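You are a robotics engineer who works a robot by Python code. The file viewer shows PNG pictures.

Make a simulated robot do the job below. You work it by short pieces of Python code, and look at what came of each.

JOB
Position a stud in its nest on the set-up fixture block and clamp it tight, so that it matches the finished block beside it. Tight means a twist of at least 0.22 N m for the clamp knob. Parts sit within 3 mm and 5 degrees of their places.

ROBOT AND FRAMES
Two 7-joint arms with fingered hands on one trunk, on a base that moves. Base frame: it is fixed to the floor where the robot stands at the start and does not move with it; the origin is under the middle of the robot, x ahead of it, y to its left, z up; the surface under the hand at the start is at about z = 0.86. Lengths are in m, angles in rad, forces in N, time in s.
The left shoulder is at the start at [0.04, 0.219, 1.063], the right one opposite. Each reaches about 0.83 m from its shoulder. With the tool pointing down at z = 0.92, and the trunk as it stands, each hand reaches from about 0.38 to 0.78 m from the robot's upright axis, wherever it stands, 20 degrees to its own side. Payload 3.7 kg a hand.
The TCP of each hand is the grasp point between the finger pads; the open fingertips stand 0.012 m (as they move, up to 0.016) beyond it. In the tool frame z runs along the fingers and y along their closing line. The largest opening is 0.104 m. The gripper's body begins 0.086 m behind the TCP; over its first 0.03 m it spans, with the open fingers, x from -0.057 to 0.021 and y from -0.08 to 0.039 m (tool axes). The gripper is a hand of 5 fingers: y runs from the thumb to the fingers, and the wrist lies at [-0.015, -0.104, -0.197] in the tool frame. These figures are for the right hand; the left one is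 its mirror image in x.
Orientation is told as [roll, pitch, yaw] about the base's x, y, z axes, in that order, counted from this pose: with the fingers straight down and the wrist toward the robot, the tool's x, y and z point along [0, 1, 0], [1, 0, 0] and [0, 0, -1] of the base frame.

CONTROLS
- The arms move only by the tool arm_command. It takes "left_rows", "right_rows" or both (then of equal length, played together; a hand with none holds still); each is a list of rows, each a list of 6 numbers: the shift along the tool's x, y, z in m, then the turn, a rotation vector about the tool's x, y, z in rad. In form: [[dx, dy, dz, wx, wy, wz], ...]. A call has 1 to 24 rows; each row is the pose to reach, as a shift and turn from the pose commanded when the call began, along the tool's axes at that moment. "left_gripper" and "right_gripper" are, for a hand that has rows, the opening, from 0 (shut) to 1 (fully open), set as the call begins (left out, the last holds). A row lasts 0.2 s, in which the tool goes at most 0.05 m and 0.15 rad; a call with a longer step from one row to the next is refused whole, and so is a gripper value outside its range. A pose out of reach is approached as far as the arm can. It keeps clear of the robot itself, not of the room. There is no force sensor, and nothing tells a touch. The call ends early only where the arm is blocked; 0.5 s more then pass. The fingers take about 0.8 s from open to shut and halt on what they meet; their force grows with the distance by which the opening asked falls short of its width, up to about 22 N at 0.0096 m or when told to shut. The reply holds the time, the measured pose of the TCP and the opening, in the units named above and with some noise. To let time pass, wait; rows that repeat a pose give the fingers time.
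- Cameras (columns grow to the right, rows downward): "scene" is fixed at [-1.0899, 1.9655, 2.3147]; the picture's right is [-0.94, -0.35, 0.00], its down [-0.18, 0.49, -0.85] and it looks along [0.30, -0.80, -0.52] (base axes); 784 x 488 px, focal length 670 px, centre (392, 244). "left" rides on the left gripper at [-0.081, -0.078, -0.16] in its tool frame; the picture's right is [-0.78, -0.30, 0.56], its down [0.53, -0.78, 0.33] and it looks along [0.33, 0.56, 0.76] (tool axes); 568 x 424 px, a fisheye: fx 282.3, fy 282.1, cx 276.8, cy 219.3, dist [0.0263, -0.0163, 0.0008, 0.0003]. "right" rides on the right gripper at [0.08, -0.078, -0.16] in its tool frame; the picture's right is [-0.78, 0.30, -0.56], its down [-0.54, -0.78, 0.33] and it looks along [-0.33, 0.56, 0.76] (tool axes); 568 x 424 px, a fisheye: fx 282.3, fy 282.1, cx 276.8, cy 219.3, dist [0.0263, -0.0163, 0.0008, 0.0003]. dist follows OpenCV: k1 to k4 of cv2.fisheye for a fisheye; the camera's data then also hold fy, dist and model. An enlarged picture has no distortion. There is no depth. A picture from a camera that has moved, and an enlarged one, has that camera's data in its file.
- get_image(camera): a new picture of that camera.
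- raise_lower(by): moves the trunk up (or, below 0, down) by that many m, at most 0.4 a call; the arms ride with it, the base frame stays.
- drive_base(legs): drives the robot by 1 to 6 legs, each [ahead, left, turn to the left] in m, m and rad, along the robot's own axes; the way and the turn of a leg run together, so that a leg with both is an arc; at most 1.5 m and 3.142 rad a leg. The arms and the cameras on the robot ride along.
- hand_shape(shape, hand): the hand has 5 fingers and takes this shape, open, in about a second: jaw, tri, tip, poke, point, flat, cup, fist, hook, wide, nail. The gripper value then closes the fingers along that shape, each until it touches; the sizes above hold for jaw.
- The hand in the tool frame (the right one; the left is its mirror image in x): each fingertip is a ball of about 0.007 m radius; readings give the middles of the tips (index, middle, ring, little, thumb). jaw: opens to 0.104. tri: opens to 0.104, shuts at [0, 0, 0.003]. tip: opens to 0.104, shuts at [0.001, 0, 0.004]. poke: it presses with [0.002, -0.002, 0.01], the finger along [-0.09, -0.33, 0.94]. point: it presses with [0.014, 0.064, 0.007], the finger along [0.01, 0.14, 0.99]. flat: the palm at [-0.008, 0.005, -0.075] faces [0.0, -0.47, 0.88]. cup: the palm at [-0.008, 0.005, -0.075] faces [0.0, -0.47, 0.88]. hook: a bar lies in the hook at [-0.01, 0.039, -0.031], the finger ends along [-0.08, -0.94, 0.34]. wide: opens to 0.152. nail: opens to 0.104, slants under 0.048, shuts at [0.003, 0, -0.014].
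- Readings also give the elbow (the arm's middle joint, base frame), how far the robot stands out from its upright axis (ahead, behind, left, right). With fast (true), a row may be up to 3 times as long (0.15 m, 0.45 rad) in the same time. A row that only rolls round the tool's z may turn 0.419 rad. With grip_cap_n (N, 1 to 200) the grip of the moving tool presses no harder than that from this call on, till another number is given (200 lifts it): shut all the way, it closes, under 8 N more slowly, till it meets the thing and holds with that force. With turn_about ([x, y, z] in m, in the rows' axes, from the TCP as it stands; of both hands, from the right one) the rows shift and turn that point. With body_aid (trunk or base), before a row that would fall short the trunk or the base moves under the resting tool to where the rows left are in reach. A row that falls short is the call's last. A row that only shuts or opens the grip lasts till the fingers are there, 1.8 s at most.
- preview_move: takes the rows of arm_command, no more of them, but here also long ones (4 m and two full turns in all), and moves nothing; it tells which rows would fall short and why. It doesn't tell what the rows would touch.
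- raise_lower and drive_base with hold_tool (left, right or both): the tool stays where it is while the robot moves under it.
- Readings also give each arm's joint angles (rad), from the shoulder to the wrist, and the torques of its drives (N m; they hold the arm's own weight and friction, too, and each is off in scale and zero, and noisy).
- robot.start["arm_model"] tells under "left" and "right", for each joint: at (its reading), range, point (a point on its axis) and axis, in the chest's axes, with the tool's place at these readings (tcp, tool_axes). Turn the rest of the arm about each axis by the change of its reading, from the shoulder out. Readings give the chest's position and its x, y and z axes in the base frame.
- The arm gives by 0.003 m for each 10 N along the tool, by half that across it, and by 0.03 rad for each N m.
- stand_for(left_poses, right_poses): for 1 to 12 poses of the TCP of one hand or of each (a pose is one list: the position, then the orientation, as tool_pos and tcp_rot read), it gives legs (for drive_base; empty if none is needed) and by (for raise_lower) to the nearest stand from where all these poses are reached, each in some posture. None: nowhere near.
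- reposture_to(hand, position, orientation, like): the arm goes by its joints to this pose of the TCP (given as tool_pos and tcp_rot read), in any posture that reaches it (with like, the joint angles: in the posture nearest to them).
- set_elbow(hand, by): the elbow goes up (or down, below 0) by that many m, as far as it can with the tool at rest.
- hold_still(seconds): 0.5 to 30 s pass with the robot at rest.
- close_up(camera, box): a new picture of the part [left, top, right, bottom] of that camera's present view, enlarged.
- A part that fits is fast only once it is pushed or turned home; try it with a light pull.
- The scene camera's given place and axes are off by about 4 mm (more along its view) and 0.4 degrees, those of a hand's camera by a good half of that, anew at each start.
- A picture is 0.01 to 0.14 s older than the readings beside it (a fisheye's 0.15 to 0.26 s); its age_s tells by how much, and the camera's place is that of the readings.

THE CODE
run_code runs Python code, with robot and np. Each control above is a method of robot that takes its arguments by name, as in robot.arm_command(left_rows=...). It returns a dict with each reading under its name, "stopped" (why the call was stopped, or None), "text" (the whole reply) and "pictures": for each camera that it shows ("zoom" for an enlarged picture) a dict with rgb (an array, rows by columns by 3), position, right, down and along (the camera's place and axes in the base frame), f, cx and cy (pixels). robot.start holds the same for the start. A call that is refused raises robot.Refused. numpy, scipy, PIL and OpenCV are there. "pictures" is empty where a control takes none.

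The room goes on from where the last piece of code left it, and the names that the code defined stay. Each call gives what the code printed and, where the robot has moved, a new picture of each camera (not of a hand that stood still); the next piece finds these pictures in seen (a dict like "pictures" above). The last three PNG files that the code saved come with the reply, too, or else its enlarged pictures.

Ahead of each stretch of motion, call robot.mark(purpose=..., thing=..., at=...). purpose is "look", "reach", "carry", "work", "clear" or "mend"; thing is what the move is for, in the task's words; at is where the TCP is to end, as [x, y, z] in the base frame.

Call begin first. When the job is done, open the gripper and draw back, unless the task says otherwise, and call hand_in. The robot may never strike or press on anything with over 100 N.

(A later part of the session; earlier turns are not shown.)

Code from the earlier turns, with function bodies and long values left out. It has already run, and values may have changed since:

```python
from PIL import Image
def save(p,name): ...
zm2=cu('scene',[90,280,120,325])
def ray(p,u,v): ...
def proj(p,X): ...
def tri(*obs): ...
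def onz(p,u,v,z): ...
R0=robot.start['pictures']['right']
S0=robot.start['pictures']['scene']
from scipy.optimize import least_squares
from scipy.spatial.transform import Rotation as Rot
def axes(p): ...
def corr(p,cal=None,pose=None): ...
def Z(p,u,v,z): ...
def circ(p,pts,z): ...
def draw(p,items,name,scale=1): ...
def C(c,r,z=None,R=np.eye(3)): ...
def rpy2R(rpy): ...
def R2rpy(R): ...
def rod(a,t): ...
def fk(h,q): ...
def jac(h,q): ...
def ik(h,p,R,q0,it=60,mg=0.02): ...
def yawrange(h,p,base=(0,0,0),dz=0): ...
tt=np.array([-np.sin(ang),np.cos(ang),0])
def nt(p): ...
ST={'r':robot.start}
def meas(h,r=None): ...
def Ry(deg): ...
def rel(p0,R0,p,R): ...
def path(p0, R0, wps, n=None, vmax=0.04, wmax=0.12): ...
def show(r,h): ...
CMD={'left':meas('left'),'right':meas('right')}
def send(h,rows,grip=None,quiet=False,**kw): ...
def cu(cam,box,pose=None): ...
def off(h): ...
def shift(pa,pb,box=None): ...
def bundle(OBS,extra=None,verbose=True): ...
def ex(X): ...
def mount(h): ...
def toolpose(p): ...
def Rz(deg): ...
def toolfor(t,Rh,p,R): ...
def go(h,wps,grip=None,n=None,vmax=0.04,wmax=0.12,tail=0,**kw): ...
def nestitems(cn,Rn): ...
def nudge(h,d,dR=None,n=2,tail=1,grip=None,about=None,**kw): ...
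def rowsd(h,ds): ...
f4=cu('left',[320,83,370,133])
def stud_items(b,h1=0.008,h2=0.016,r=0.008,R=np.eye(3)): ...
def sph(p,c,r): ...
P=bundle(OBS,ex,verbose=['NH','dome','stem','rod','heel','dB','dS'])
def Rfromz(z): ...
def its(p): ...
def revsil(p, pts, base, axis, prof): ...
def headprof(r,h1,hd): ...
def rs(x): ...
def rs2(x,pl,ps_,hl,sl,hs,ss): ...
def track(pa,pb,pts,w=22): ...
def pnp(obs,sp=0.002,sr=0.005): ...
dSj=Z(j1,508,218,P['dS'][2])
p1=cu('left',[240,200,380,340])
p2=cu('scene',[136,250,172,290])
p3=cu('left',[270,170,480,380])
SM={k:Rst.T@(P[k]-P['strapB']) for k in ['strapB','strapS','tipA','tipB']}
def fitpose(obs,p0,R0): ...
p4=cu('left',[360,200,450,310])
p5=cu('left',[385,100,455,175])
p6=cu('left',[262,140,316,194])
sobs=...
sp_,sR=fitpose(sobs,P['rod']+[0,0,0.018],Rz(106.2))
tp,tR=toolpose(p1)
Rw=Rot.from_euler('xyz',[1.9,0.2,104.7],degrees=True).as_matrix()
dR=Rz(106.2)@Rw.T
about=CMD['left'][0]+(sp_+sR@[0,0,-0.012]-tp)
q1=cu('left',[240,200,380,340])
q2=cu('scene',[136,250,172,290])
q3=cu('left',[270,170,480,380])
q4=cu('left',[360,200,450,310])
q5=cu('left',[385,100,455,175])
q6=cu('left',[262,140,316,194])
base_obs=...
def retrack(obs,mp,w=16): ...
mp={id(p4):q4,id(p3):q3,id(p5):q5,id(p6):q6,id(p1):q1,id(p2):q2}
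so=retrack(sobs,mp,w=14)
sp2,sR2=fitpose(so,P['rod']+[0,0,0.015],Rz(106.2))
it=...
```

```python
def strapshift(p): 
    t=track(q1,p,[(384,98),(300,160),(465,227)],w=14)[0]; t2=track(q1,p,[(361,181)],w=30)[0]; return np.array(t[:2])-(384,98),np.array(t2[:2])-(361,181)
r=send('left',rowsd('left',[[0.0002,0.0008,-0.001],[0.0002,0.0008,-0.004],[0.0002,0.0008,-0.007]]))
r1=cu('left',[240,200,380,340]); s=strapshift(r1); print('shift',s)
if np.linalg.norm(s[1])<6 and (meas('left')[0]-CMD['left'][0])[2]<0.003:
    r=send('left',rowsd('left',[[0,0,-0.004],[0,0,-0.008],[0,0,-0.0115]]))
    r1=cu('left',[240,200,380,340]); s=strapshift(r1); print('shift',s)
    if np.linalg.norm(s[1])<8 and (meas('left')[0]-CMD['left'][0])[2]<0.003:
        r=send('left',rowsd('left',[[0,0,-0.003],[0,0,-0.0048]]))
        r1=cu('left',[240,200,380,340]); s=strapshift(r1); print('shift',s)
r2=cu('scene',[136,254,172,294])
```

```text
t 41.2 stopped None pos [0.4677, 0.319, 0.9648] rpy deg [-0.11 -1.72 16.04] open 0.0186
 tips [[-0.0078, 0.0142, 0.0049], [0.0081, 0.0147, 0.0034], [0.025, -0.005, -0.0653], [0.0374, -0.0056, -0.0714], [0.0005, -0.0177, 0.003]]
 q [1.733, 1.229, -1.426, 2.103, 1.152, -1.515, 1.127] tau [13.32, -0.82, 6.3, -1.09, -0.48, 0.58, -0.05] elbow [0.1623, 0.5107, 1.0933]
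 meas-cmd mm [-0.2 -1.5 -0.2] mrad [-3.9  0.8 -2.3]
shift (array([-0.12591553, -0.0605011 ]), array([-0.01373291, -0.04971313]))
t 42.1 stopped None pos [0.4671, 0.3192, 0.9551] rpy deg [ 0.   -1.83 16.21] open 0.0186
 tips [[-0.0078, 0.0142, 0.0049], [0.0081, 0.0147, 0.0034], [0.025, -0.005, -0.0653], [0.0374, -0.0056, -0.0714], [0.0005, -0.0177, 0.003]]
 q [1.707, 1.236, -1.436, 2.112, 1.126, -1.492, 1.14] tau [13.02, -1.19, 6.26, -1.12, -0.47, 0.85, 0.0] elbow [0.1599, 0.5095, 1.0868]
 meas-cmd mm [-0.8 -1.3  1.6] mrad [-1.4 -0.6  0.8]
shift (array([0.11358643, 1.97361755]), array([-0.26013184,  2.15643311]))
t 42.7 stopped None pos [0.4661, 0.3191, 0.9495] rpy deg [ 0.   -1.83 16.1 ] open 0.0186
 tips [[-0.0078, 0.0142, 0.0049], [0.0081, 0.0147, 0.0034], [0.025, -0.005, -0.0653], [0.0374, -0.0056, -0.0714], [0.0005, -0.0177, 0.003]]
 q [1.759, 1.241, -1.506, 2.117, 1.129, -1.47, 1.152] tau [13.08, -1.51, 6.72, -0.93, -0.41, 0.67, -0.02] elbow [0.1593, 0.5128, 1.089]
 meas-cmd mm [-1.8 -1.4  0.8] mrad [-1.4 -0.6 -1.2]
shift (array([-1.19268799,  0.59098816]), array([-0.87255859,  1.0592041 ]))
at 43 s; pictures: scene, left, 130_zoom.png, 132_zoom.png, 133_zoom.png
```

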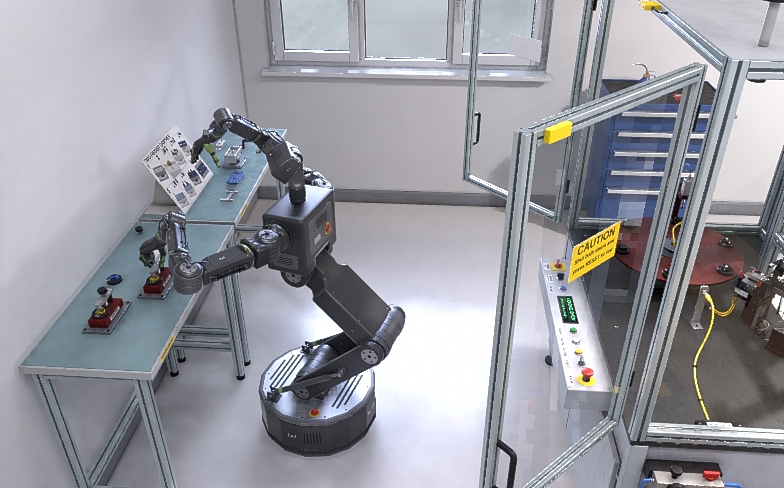

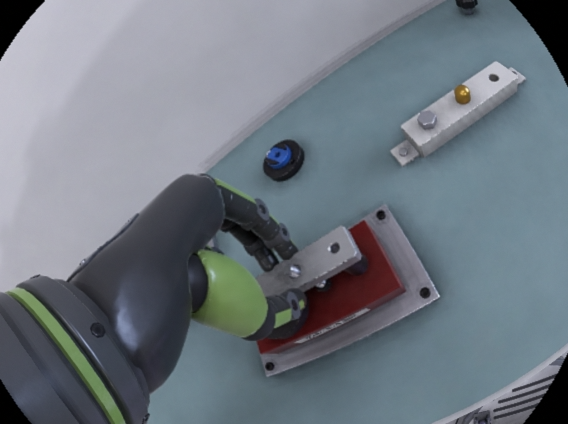

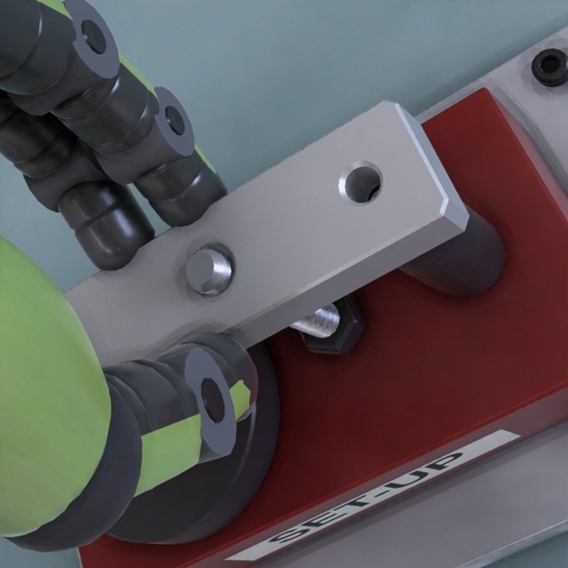

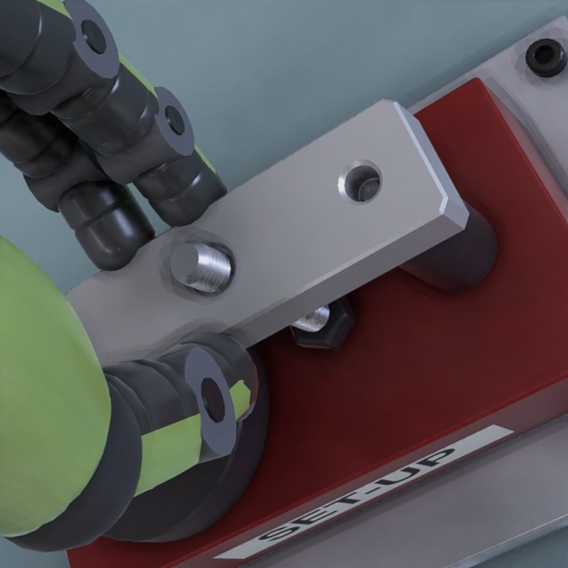

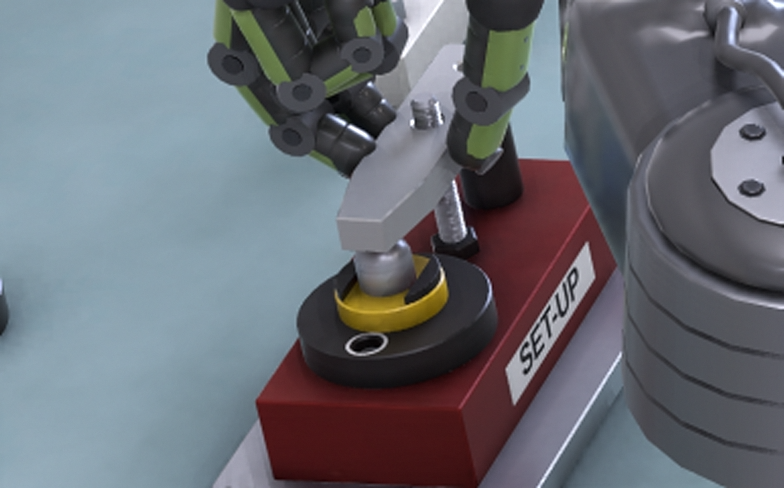

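```python
print('strap hole in scene -> z', [ (z,(Z(r2,428,121,z)-P['rod'])[:2].round(4)) for z in (0.945,0.946,0.947,0.948)])
print('master strap top',P['mHole'],'tip z',[ (z,nt(Z(r2,338,217,z)),nt(Z(zm2,282,271,z))) for z in (0.946,)])
print('poster',tri((corr(R0),337,104),(corr(S0),143,158)),tri((corr(R0),255,225),(corr(S0),186,212)))
K=P['knob']; print('knob',K,nt(K))
print('wall',nt(Z(f4,0,320,0.859)),nt(Z(f4,385,0,0.859)),nt(Z(f4,0,290,0.859)))
def emu(base,p,R):
    Rb=Rz(np.degrees(base[2])); return Rb.T@(np.array(p)-[base[0],base[1],0]),Rb.T@R
c0,cR=CMD['left']
def prev(base,poses):
    return robot.preview_move(left_rows=[rel(c0,cR,*emu(base,p,R)) for p,R in poses])['text']
rodp=[P['rod'][0],P['rod'][1],0.975]
for base in [(0.06,0,-0.2),(0.1,0,-0.1),(0.0,0,-0.45)]:
    print('=====',base)
    print(prev(base,[([K[0],K[1],0.93],Ry(0)),([K[0],K[1],0.886],Ry(0)),([K[0],K[1],0.886],Ry(25)),([K[0],K[1],0.886],Ry(-25))]))
    print(prev(base,[(rodp,Ry(a)) for a in range(0,130,10)]))
    print(prev(base,[(rodp,Ry(-a)) for a in range(0,170,10)]))
```

```text
strap hole in scene -> z [(0.945, array([ 0.0023, -0.0023])), (0.946, array([ 0.0011, -0.0011])), (0.947, array([-0.    ,  0.0001])), (0.948, array([-0.0011,  0.0013]))]
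master strap top [0.52233589 0.5127021  0.94637333] tip z [(0.946, array([0.5433, 0.2214, 0.946 ]), array([0.6514, 0.4332, 0.946 ]))]
poster (array([ 0.8219, -0.1197,  1.1361]), [0.0037, 0.0037]) (array([ 0.6862, -0.1608,  0.8836]), [0.0016, 0.0016])
knob [0.78406091 0.03199362 0.88829204] [ 0.7619 -0.188   0.8883]
wall [ 0.8161 -0.1594  0.859 ] [ 0.8162 -0.2252  0.859 ] [ 0.8214 -0.1618  0.859 ]
===== (0.06, 0, -0.2)
every row is in reach
left fingertips at the last pose, as now bent (base frame): [[0.715, 0.162, 0.883], [0.719, 0.179, 0.884], [0.703, 0.199, 0.952], [0.706, 0.21, 0.958], [0.685, 0.178, 0.884]]
every row is in reach
left fingertips at the last pose, as now bent (base frame): [[0.332, 0.401, 0.971], [0.319, 0.39, 0.972], [0.32, 0.364, 1.04], [0.311, 0.356, 1.046], [0.348, 0.371, 0.972]]
every row is in reach
left fingertips at the last pose, as now bent (base frame): [[0.319, 0.384, 0.971], [0.328, 0.369, 0.972], [0.353, 0.366, 1.04], [0.359, 0.356, 1.046], [0.351, 0.394, 0.972]]
===== (0.1, 0, -0.1)
every row is in reach
left fingertips at the last pose, as now bent (base frame): [[0.688, 0.086, 0.882], [0.693, 0.102, 0.883], [0.68, 0.123, 0.952], [0.684, 0.135, 0.958], [0.659, 0.104, 0.883]]
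every row is in reach
left fingertips at the last pose, as now bent (base frame): [[0.331, 0.362, 0.971], [0.317, 0.352, 0.972], [0.315, 0.327, 1.04], [0.306, 0.32, 1.046], [0.343, 0.331, 0.972]]
every row is in reach
left fingertips at the last pose, as now bent (base frame): [[0.316, 0.346, 0.971], [0.323, 0.331, 0.972], [0.348, 0.325, 1.04], [0.353, 0.314, 1.046], [0.349, 0.353, 0.972]]
===== (0.0, 0, -0.45)
every row is in reach
left fingertips at the last pose, as now bent (base frame): [[0.706, 0.36, 0.883], [0.706, 0.377, 0.884], [0.686, 0.393, 0.952], [0.686, 0.405, 0.958], [0.673, 0.368, 0.884]]
every row is in reach
left fingertips at the last pose, as now bent (base frame): [[0.276, 0.497, 0.972], [0.266, 0.483, 0.973], [0.274, 0.459, 1.041], [0.267, 0.449, 1.047], [0.299, 0.472, 0.973]]
every row is in reach
left fingertips at the last pose, as now bent (base frame): [[0.268, 0.477, 0.972], [0.28, 0.465, 0.973], [0.305, 0.468, 1.041], [0.314, 0.46, 1.047], [0.296, 0.495, 0.973]]
at 43 s; pictures: scene
```

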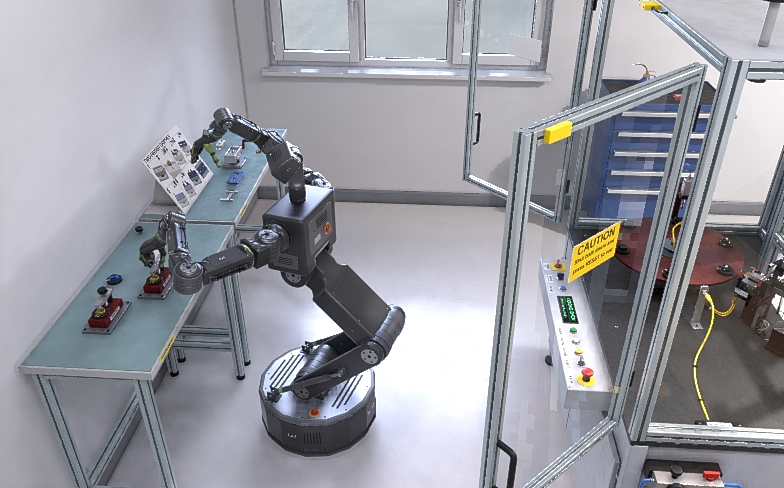

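```python
w1=cu('scene',[0,340,160,488])
w2=cu('scene',[200,0,330,230])
w3=cu('right',[150,90,290,200])
```

```text
at 43 s; pictures: 145_zoom.png, 146_zoom.png, 147_zoom.png
```

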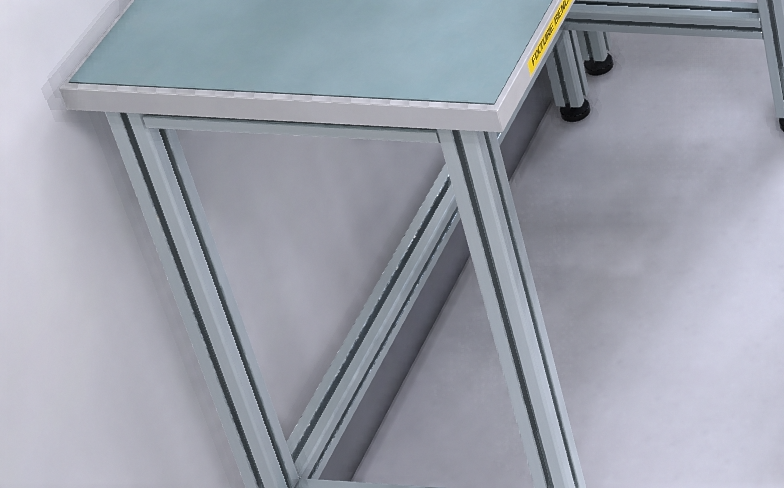

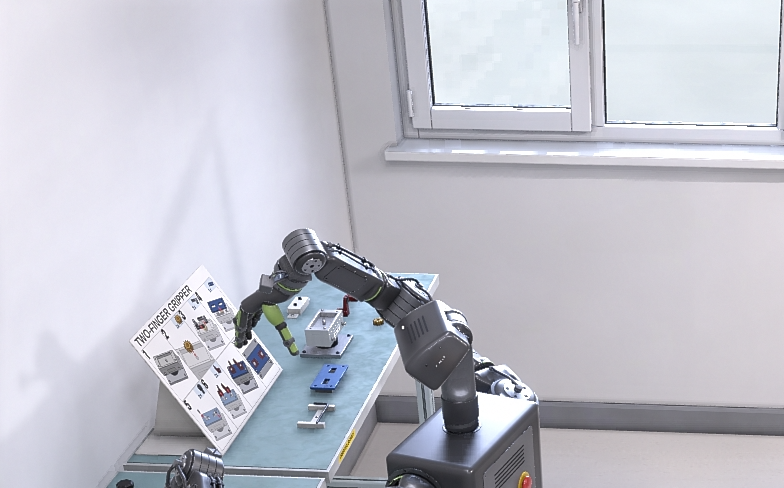

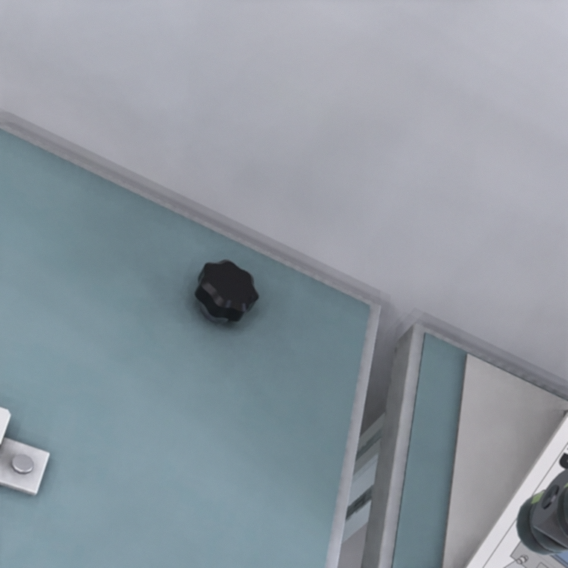

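```python
print('skirting foot',[nt(Z(w1,u,v,0.0)) for u,v in [(354,480),(420,351),(470,256),(510,184),(553,105)]])
print('back leg feet',nt(Z(w1,574,115,0.0)),'table back corner',nt(Z(w1,62,88,0.857)),nt(Z(w1,70,82,0.859)))
for z in (0.06,0.08,0.1): print('skirt top',z,nt(Z(w1,322,478,z)))
# room corner line
for u,v in [(326,0),(353,240)]:
    o_,d_=ray(corr(w2),u,v); 
    tcorner=nt(Z(w2,560,430,0))[1]; s_=(tcorner-o_@tt)/(d_@tt); print('corner',nt(o_+s_*d_))
# knob lobes from the closest view
for z in (0.8858,):
    L_=[Z(f4,u,v,z) for u,v in [(186,385),(295,358),(385,262),(372,166),(128,327)]]
    print([ (round(np.degrees(np.arctan2(*(l-K)[1::-1])),1),round(np.linalg.norm((l-K)[:2]),4)) for l in L_])
def star(c,z,ph,r0=0.0163,a=0.0013,R=np.eye(3)):
    t=np.linspace(0,2*np.pi,141); rr=r0+a*np.cos(7*(t-np.radians(ph))); return np.array([c[0],c[1],c[2]])+np.c_[rr*np.cos(t),rr*np.sin(t),0*t+z]@R.T
```

```text
skirting foot [array([0.8262, 0.4289, 0.    ]), array([0.8291, 0.2194, 0.    ]), array([0.8296, 0.0469, 0.    ]), array([ 0.8268, -0.0958,  0.    ]), array([ 0.8249, -0.2656,  0.    ])]
back leg feet [ 0.785  -0.2463  0.    ] table back corner [0.8201 0.657  0.857 ] [0.8152 0.6502 0.859 ]
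skirt top 0.06 [0.8325 0.4747 0.06  ]
skirt top 0.08 [0.8207 0.49   0.08  ]
skirt top 0.1 [0.8089 0.5052 0.1   ]
corner [ 0.8325 -2.1394  1.4213]
corner [ 0.8375 -2.1394  0.6727]
[(np.float64(139.1), np.float64(0.0172)), (np.float64(-174.0), np.float64(0.0174)), (np.float64(-125.7), np.float64(0.0174)), (np.float64(-72.6), np.float64(0.0165)), (np.float64(87.9), np.float64(0.0167))]
at 43 s; pictures: none, as the robot has not moved
```

```python
robot.mark(purpose='clear',thing='clamp strap',at=[0.467,0.319,1.005])
c0,cR=CMD['left']
rows=rowsd('left',[[0,0,0],[0,0,0.002],[0,0,0.014],[0,0,0.038],[0,0,0.056]])
r=send('left',rows,grip=0.48)
s1=cu('scene',[136,254,172,294])
print([ (z,(Z(s1,428,121,z)-P['rod'])[:2].round(4)) for z in (0.946,0.947)])
s2=cu('left',[270,190,430,350])
```

```text
t 44.9 stopped None pos [0.4669, 0.3185, 1.0044] rpy deg [ 0.   -1.83 16.21] open 0.0496
 tips [[-0.0089, 0.0319, 0.0034], [0.0095, 0.0315, 0.0037], [0.0249, -0.0069, -0.0558], [0.0357, -0.0094, -0.0622], [0.0006, -0.0328, 0.0031]]
 q [1.847, 1.197, -1.421, 2.049, 1.237, -1.585, 1.084] tau [14.07, -2.59, 6.25, -1.61, -0.3, 0.41, -0.12] elbow [0.1667, 0.507, 1.1061]
 meas-cmd mm [-1.  -2.  -0.3] mrad [-1.4 -0.6  0.8]
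[(0.946, array([ 0.0011, -0.0011])), (0.947, array([-0.    ,  0.0001]))]
at 45 s; pictures: scene, left, 149_zoom.png, 150_zoom.png
```

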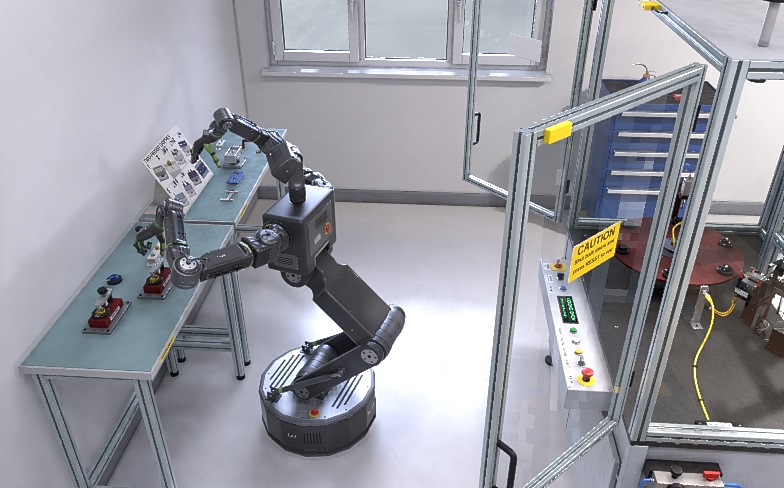

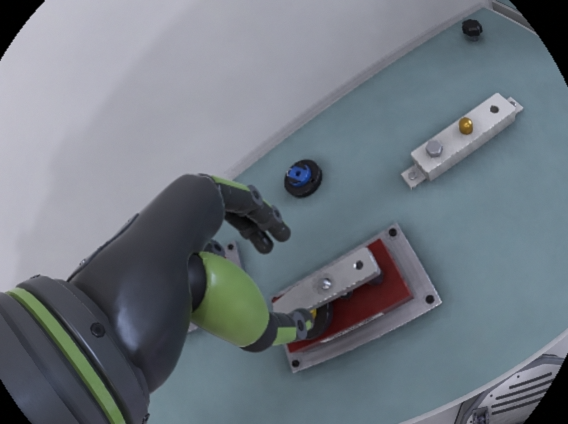

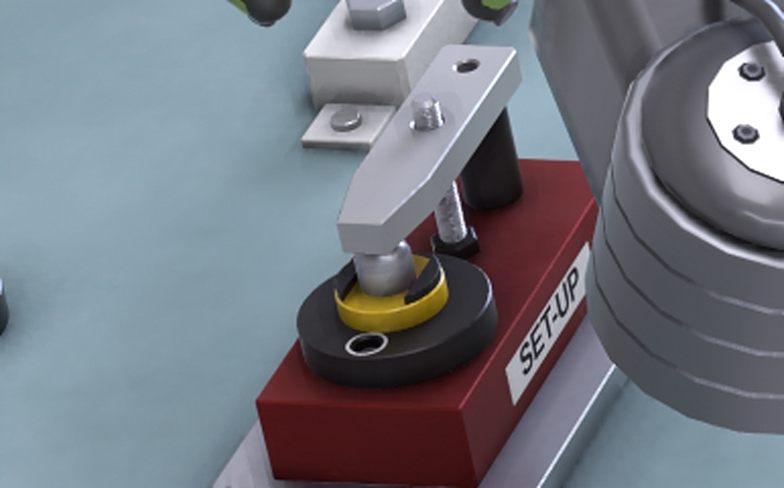

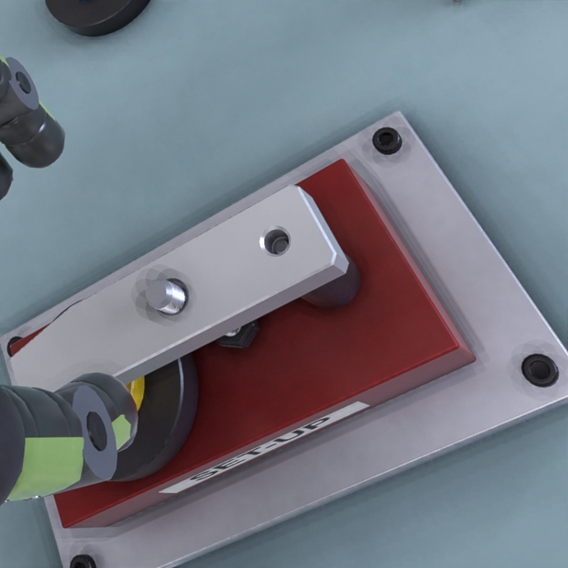

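```python
robot.mark(purpose='reach',thing='clamp knob',at=[0.784,0.032,0.884])
r0=ST['r']; pm0,Rm0=meas('left')
r=robot.drive_base(legs=[[0.065,0,-0.2]]); ST['r']=r; print(r['stopped'],r['robot x, y, heading'],r['time']); show(r,'left'); print(r['right_tool_pos'])
b0=np.array(r0['robot x, y, heading']); b1_=np.array(r['robot x, y, heading']); dRb=Rz(np.degrees(b1_[2]-b0[2]))
for h in CMD:
    c0,cR=CMD[h]; CMD[h]=(dRb@(c0-[b0[0],b0[1],0])+[b1_[0],b1_[1],0],dRb@cR)
print('meas-cmd',(meas('left')[0]-CMD['left'][0])*1000)
o=np.array([-0.0012,-0.0012,0.0005])
wps=[([0.745,0.065,0.965],Ry(-15)),(np.array([K[0],K[1],0.916])-o,Ry(-18.7))]
pv=robot.preview_move(left_rows=path(*CMD['left'],wps)+[rel(*CMD['left'],[K[0],K[1],0.884],Ry(-18.7))])['text']; print(pv)
if pv.startswith('every row'):
    r=go('left',wps,tail=1)
    t1=cu('left',[255,225,355,325]); t2=cu('scene',[122,205,162,245])
```

```text
None [0.0667, -0.0047, -0.199] 46.5
t 46.5 stopped None pos [0.5875, 0.2126, 1.0052] rpy deg [ 0.06 -1.78  4.7 ] open 0.0496
 tips [[-0.0089, 0.0319, 0.0034], [0.0095, 0.0315, 0.0037], [0.0249, -0.0069, -0.0558], [0.0357, -0.0094, -0.0622], [0.0006, -0.0328, 0.0031]]
 q [1.847, 1.194, -1.421, 2.047, 1.237, -1.585, 1.082] tau [14.71, -1.84, 6.55, -1.16, -0.25, 0.34, -0.06] elbow [0.3309, 0.4581, 1.1065]
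[0.5126, -0.1772, 1.1908]
meas-cmd [-4.54654706 -3.21581566  0.47635503]
every row is in reach
left fingertips at the last pose, as now bent (base frame): [[0.805, 0.011, 0.88], [0.811, 0.028, 0.88], [0.779, 0.055, 0.94], [0.781, 0.066, 0.946], [0.747, 0.04, 0.881]]
t 49.0 stopped None pos [0.7785, 0.03, 0.9165] rpy deg [  0.17   0.17 -18.45] open 0.0496
 tips [[-0.0089, 0.0319, 0.0034], [0.0095, 0.0315, 0.0037], [0.0249, -0.0069, -0.0558], [0.0357, -0.0094, -0.0622], [0.0006, -0.0328, 0.0031]]
 q [1.621, 0.464, -1.48, 1.033, 1.255, -1.115, 0.496] tau [25.75, 1.19, 5.59, -0.21, -0.11, 0.83, -0.05] elbow [0.4568, 0.2638, 1.0793]
 meas-cmd mm [-6.8 -3.2  1. ] mrad [3.8 1.9 4.4]
at 49 s; pictures: scene, right, left, 155_zoom.png, 156_zoom.png
```

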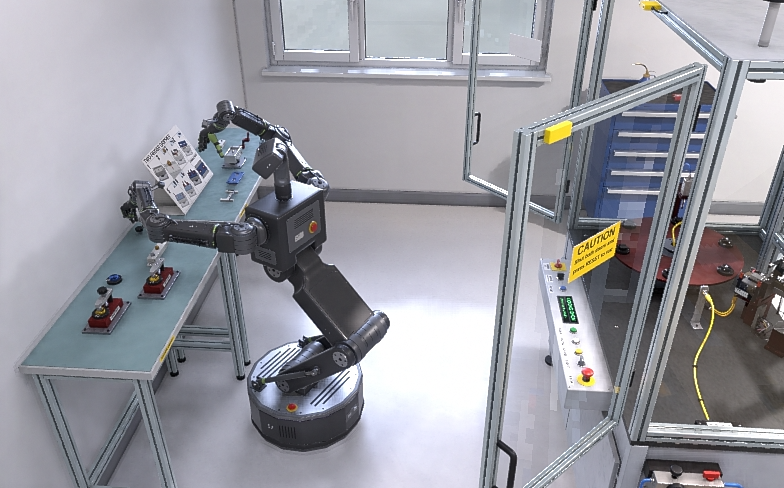

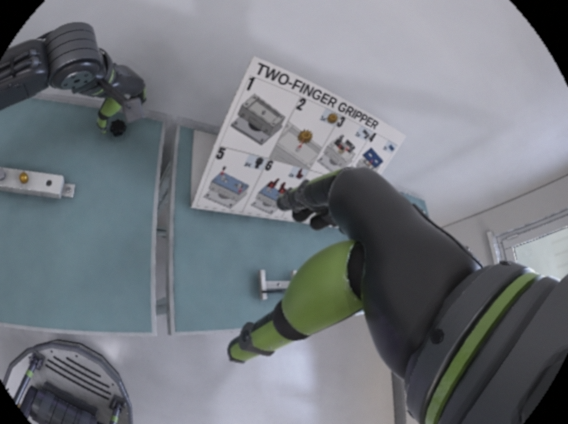

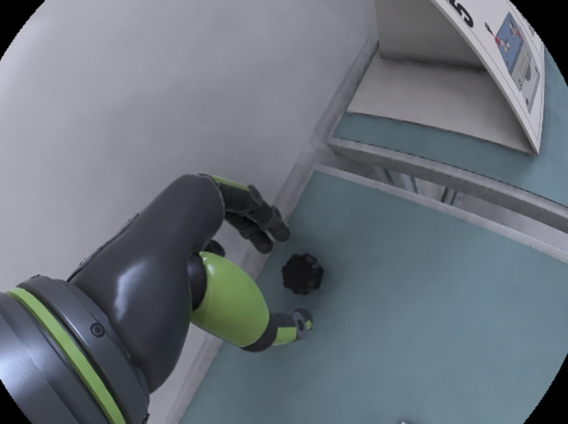

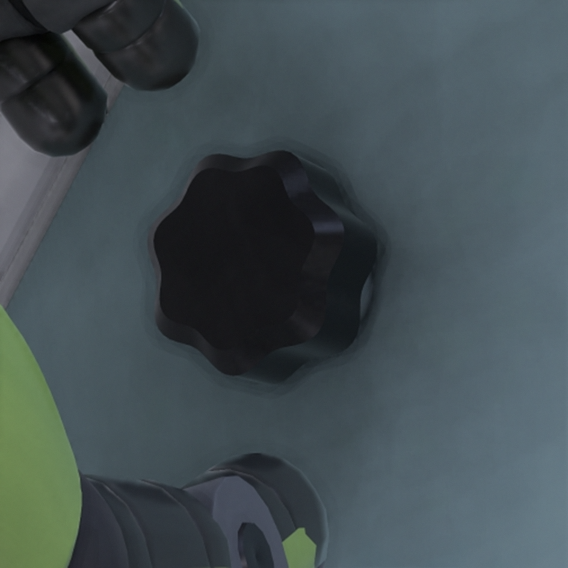

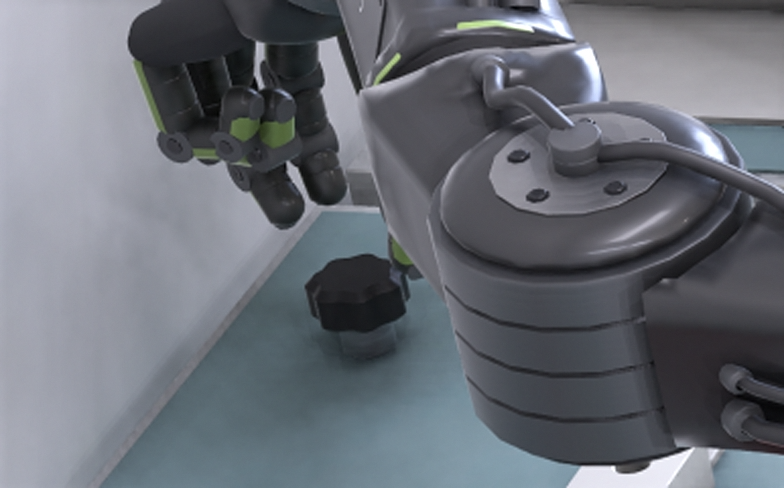

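```python
t3=cu('right',[85,55,170,145])
def bright(p,g=0.5):
    q=dict(p); q['rgb']=(255*(p['rgb']/255.)**g).astype(np.uint8); return q
tp,tR=toolpose(t1); print(tp,np.degrees(R2rpy(tR)))
zk_=0.8888
kc=Z(t1,234,262,zk_); print('knob',kc,'in tool',tR.T@(kc-tp),'tri',tri((corr(t1),234,262),(corr(t2),355,271)))
L_=[Z(t1,u,v,zk_-0.0025) for u,v in [(207,156),(289,151),(344,226),(319,332),(234,375),(157,326),(150,242)]]
kc2=np.mean(L_,0); print(kc2,[ (round(np.degrees(np.arctan2(*(l-kc2)[1::-1]))%51.43,1),round(np.linalg.norm((l-kc2)[:2]),4)) for l in L_])
draw(bright(t1),[star(kc,0,32.7,0.0138,0.0011),star(kc,-0.0025,32.7),star(kc,-0.015,32.7),C(kc,0.0095,0.859)],'o1.png')
save(t3,'o2.png')
```

```text
[0.77863962 0.03184508 0.91577378] [  0.23442087   0.21177364 -18.53296535]
knob [0.78510379 0.03150713 0.8888    ] in tool [0.00162394 0.00633602 0.02695741] tri (array([0.7847, 0.0313, 0.8893]), [0.0002, 0.0002])
[0.78621577 0.03091697 0.8863    ] [(np.float64(30.4), np.float64(0.017)), (np.float64(32.7), np.float64(0.017)), (np.float64(32.7), np.float64(0.017)), (np.float64(31.5), np.float64(0.017)), (np.float64(31.8), np.float64(0.0168)), (np.float64(29.4), np.float64(0.017)), (np.float64(35.6), np.float64(0.0163))]
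at 49 s; pictures: o1.png, o2.png
```

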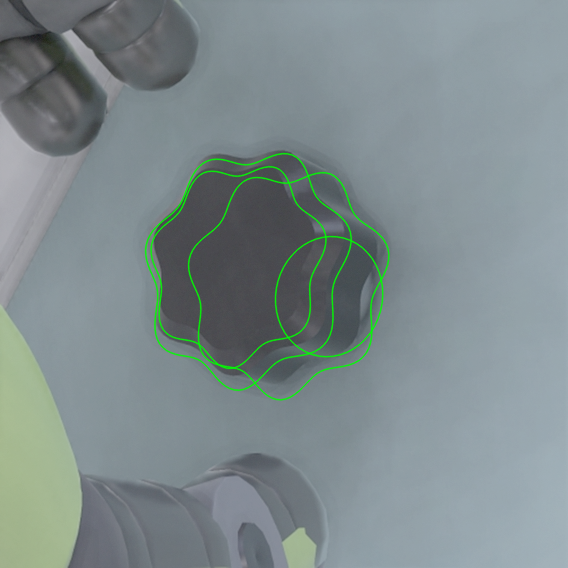

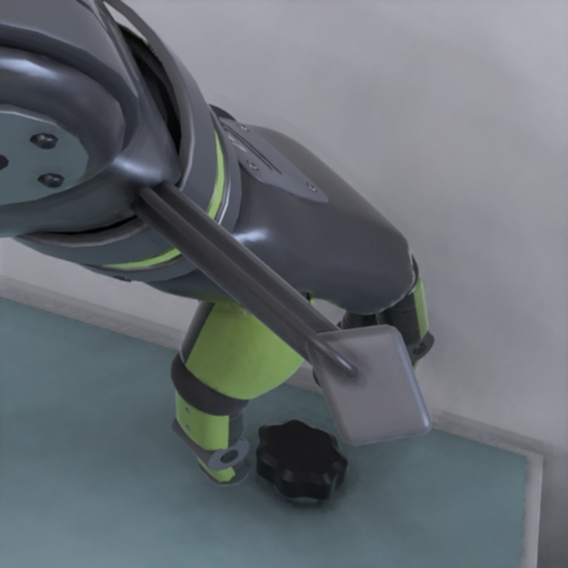

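```python
print('knuckles n,t',nt(Z(t2,150,35,0.9165+0.078)),nt(Z(t2,176,146,0.9165+0.04)),nt(Z(t2,242,178,0.9165+0.02)))
pm,Rm=meas('left'); CMD['left']=((pm+tp)/2-np.array([-0.001,-0.001,0.0005]),CMD['left'][1])
d=np.array([0.7855,0.0312,0.8845])-tp; print(d)
r=send('left',rowsd('left',[[d[0]*0.5,d[1]*0.5,-0.003],[d[0],d[1],-0.011],[d[0],d[1],-0.022],[d[0],d[1],-0.029],d]))
r=send('left',[[0]*6],grip=0.0,grip_cap_n=14)
u1=cu('left',[240,220,340,320]); u2=cu('scene',[122,210,162,250]); save(bright(u1,0.6),'o1.png'); save(bright(u2,0.7),'o2.png')
```

```text
knuckles n,t [ 0.802  -0.1637  0.9945] [ 0.7973 -0.1549  0.9565] [ 0.7844 -0.1692  0.9365]
[ 0.00686038 -0.00064508 -0.03127378]
t 50.2 stopped None pos [0.7866, 0.0289, 0.885] rpy deg [  0.17   0.06 -18.45] open 0.0496
 tips [[-0.0089, 0.0319, 0.0034], [0.0095, 0.0315, 0.0037], [0.0249, -0.0069, -0.0558], [0.0357, -0.0094, -0.0622], [0.0006, -0.0328, 0.0031]]
 q [1.566, 0.445, -1.48, 0.986, 1.23, -1.058, 0.482] tau [26.04, 0.12, 5.4, -0.28, -0.09, 0.79, -0.05] elbow [0.4626, 0.2589, 1.0626]
 meas-cmd mm [ 0.2 -2.4  0.6] mrad [ 3.2 -0.   4.4]
t 51.9 stopped None pos [0.7855, 0.0287, 0.8851] rpy deg [  0.17   0.06 -18.45] open 0.0269
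 tips [[-0.0092, 0.0197, 0.0039], [0.0087, 0.0192, 0.0037], [0.0251, -0.0075, -0.0605], [0.0356, -0.0084, -0.0663], [-0.0001, -0.0216, 0.0024]]
 q [1.566, 0.449, -1.48, 0.995, 1.229, -1.059, 0.485] tau [26.32, 1.23, 5.72, -0.45, -0.04, 0.76, -0.1] elbow [0.4589, 0.2579, 1.0634]
 meas-cmd mm [-0.9 -2.6  0.7] mrad [ 3.2 -0.   4.4]
at 52 s; pictures: scene, left, o1.png, o2.png
```

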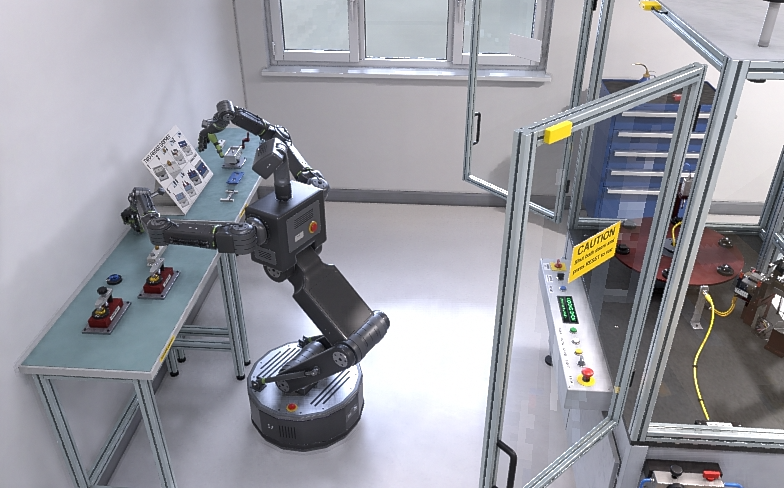

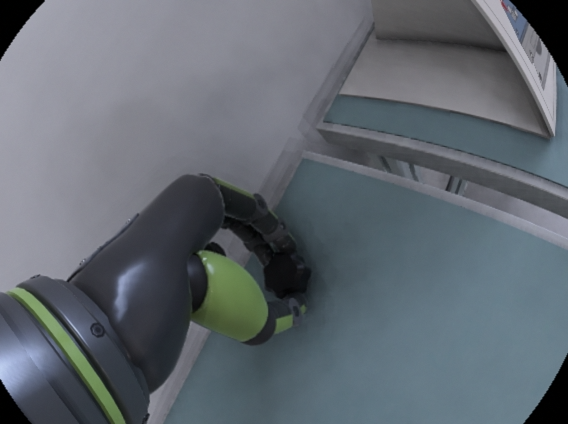

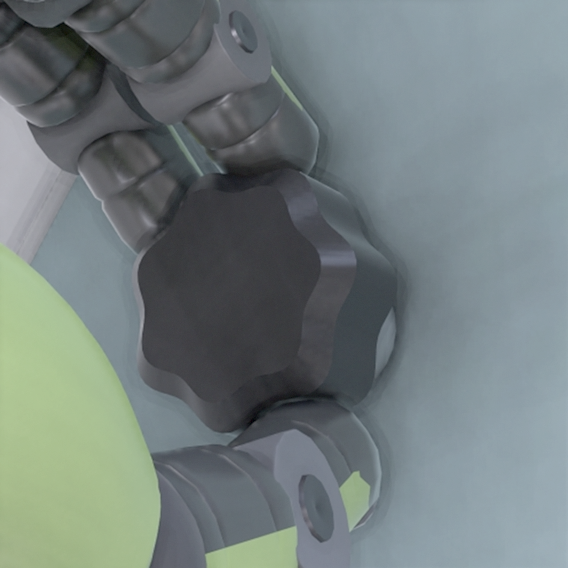

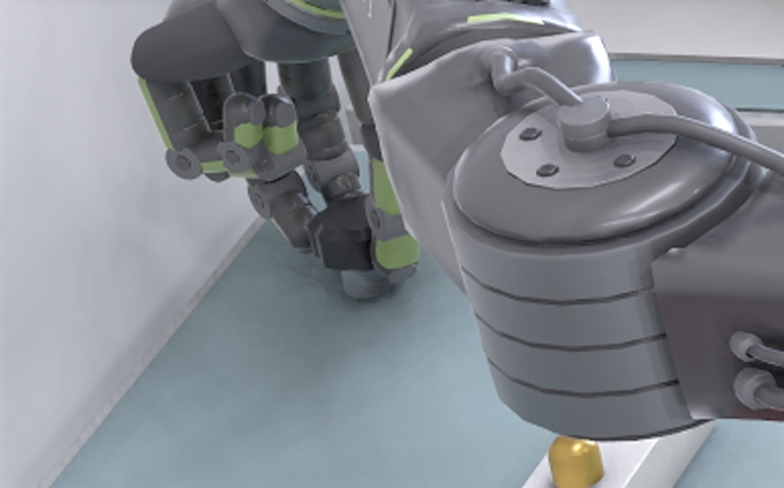

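```python
tp,tR=toolpose(u1); print(tp,np.degrees(R2rpy(tR)))
kpts=[(273,184),(320,258),(297,357),(215,403),(146,364),(140,270),(195,190)]
KL=np.array([Z(u1,u,v,0.889) for u,v in kpts]); kc=KL.mean(0); kn_t=tR.T@(kc-tp); print(kc,kn_t,np.linalg.norm(KL-kc,axis=1).round(4))
kn_R=tR.T@Rz(-18.5)
hp,hR=toolfor(kn_t,kn_R,[P['rod'][0],P['rod'][1],P['rod'][2]+0.030+0.006],Rz(33)); print(hp,np.degrees(R2rpy(hR)))
robot.mark(purpose='carry',thing='clamp knob',at=[round(hp[0],4),round(hp[1],4),0.98])
c0,cR=CMD['left']; o=np.array([-0.001,-0.0015,0.0007]); oR=Rot.from_rotvec([-0.002,0,0.0]).as_matrix()
r=go('left',[(c0+[-0.004,0.001,0.028],cR),([0.70,0.10,0.975],Ry(-7)),([0.51,0.275,1.025],Ry(27)),(hp-o,oR@hR)],vmax=0.038,tail=1)
v1=cu('left',[240,220,340,320]); v2=cu('scene',[138,246,170,282]); v3=cu('left',[250,170,460,380]); save(bright(v1,0.6),'o1.png'); save(bright(v2,0.7),'o2.png'); save(v3,'o3.png')
```

```text
[0.78475066 0.03063177 0.88493671] [  0.29563517   0.154577   -18.43038219]
[0.78446949 0.03055374 0.889     ] [-0.00014195 -0.00025304 -0.00406341] [0.0141 0.0138 0.0138 0.0138 0.0144 0.0137 0.014 ]
[0.46688435 0.31215743 0.98720493] [ 0.29563517  0.154577   33.06961781]
t 55.8 stopped None pos [0.4676, 0.3131, 0.9872] rpy deg [-0.06  0.17 33.  ] open 0.0258
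 tips [[-0.0085, 0.0198, 0.0038], [0.0102, 0.0196, 0.0041], [0.0249, -0.0045, -0.0653], [0.037, -0.0056, -0.0713], [-0.0003, -0.0223, 0.0034]]
 q [1.874, 1.543, -1.346, 2.393, 1.295, -1.92, 1.456] tau [6.35, -3.48, 4.57, -1.69, -0.39, 0.27, -0.11] elbow [0.2383, 0.5055, 1.0781]
 meas-cmd mm [-0.3 -0.6  0.7] mrad [-3.3 -3.1 -1.2]
at 56 s; pictures: scene, left, o1.png, o2.png, o3.png
```

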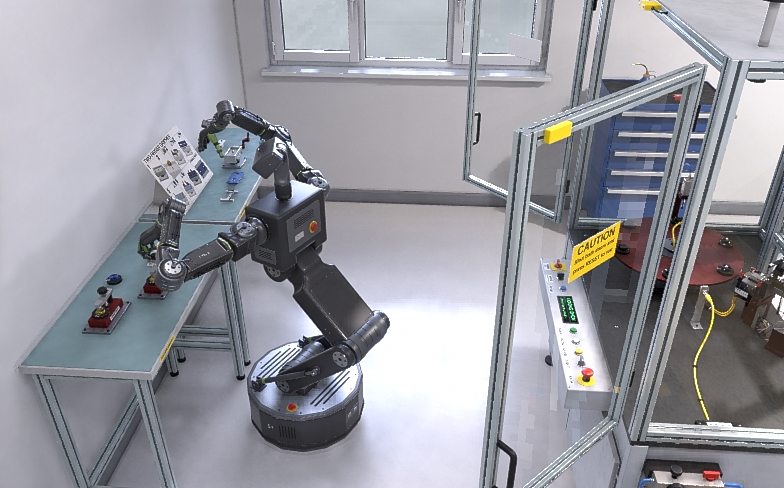

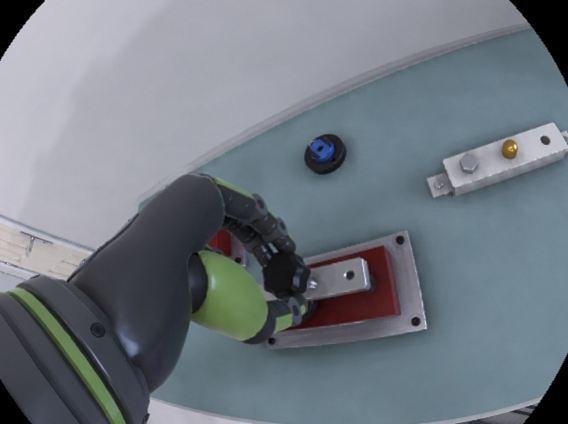

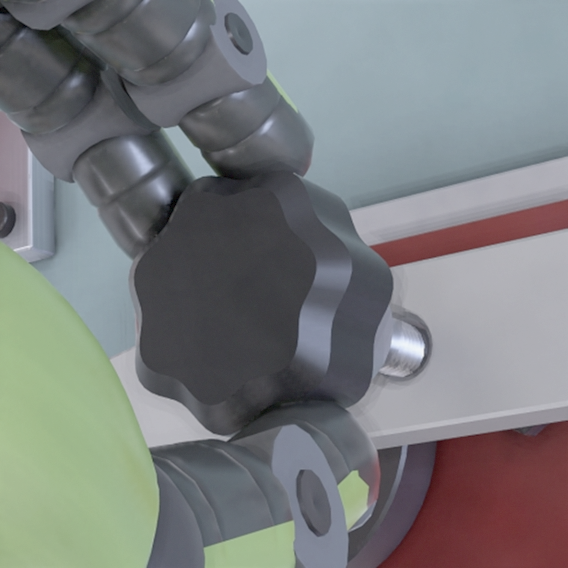

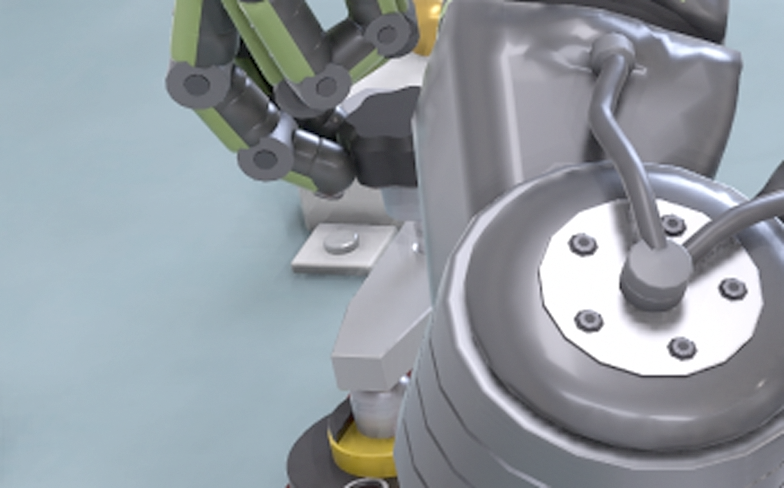

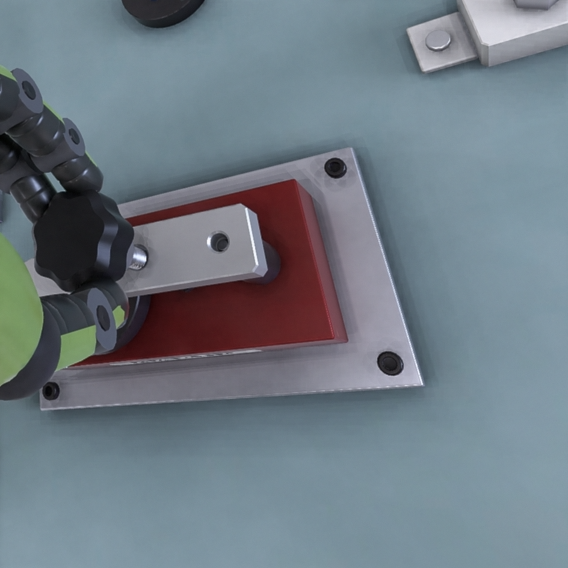

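```python
v4=cu('left',[360,220,475,335]); v5=cu('left',[420,135,490,205]); v6=cu('left',[298,126,352,180])
from scipy.ndimage import map_coordinates, gaussian_filter
def edgefit(p,curves,p0,R0,w=7,it=6,prior=(0.002,0.05),extra=None):
    # curves: list of (N,3) open polylines in the body frame; snaps to the strongest nearby edge
    q=corr(p); G=gaussian_filter((p['rgb']/255.)**0.5,(1,1,0)); e=np.zeros(6)
    def pr(e,X): return proj(q,p0+e[:3]+X@(Rot.from_rotvec(e[3:]).as_matrix()@R0).T)
    for k in range(it):
        Xs=[];Ts=[];Ns=[]; ww=max(2.5,w*(1-k/it)); s=np.arange(-ww,ww+.01,.25)
        for X in curves:
            uv=pr(e,X); t=np.gradient(uv,axis=0); t/=np.linalg.norm(t,axis=1)[:,None]; n=np.c_[-t[:,1],t[:,0]]
            S_=uv[:,None]+s[None,:,None]*n[:,None]
            I=np.stack([map_coordinates(G[...,c],[S_[...,1],S_[...,0]],order=1) for c in range(3)],-1)
            g=np.linalg.norm(np.gradient(I,axis=1),axis=2); j=g.argmax(1); ok=(j>0)&(j<len(s)-1)&(g.max(1)>0.002)
            Xs.append(X[ok]);Ts.append((uv+s[j][:,None]*n)[ok]);Ns.append(n[ok])
        X=np.vstack(Xs);T_=np.vstack(Ts);N=np.vstack(Ns)
        f=lambda e:np.r_[((pr(e,X)-T_)*N).sum(1)/1.0,e[:3]/prior[0],e[3:]/prior[1],extra(e) if extra else []]
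        so=least_squares(f,e,x_scale=0.001,loss='soft_l1'); e=so.x
    print('n',len(X),'rms px',np.sqrt(np.mean(so.fun[:len(X)]**2)).round(2))
    return p0+e[:3],Rot.from_rotvec(e[3:]).as_matrix()@R0
def kitems(c,R):
    return [star(c,0,0,0.0130,0.001,R),star(c,-0.0025,0,0.0156,0.0012,R),star(c,-0.0138,0,0.0156,0.0012,R),C(c-R[:,2]*0.030,0.009,R=R)]
tpv,tRv=toolpose(v1)
ia=draw(bright(u1,0.55),kitems(kc,Rz(-19.5)),None,scale=2)[300:900,220:850]
ib=draw(bright(v1,0.55),kitems(tpv+tRv@kn_t,tRv@kn_R@Rz(-1)),None,scale=2)[300:900,220:900]
Image.fromarray(np.hstack([ia,ib])).save('o1.png'); save(v4,'o2.png'); Image.fromarray(np.hstack([v5['rgb'],v6['rgb']])).save('o3.png')
```

```text
at 56 s; pictures: o1.png, o2.png, o3.png
```

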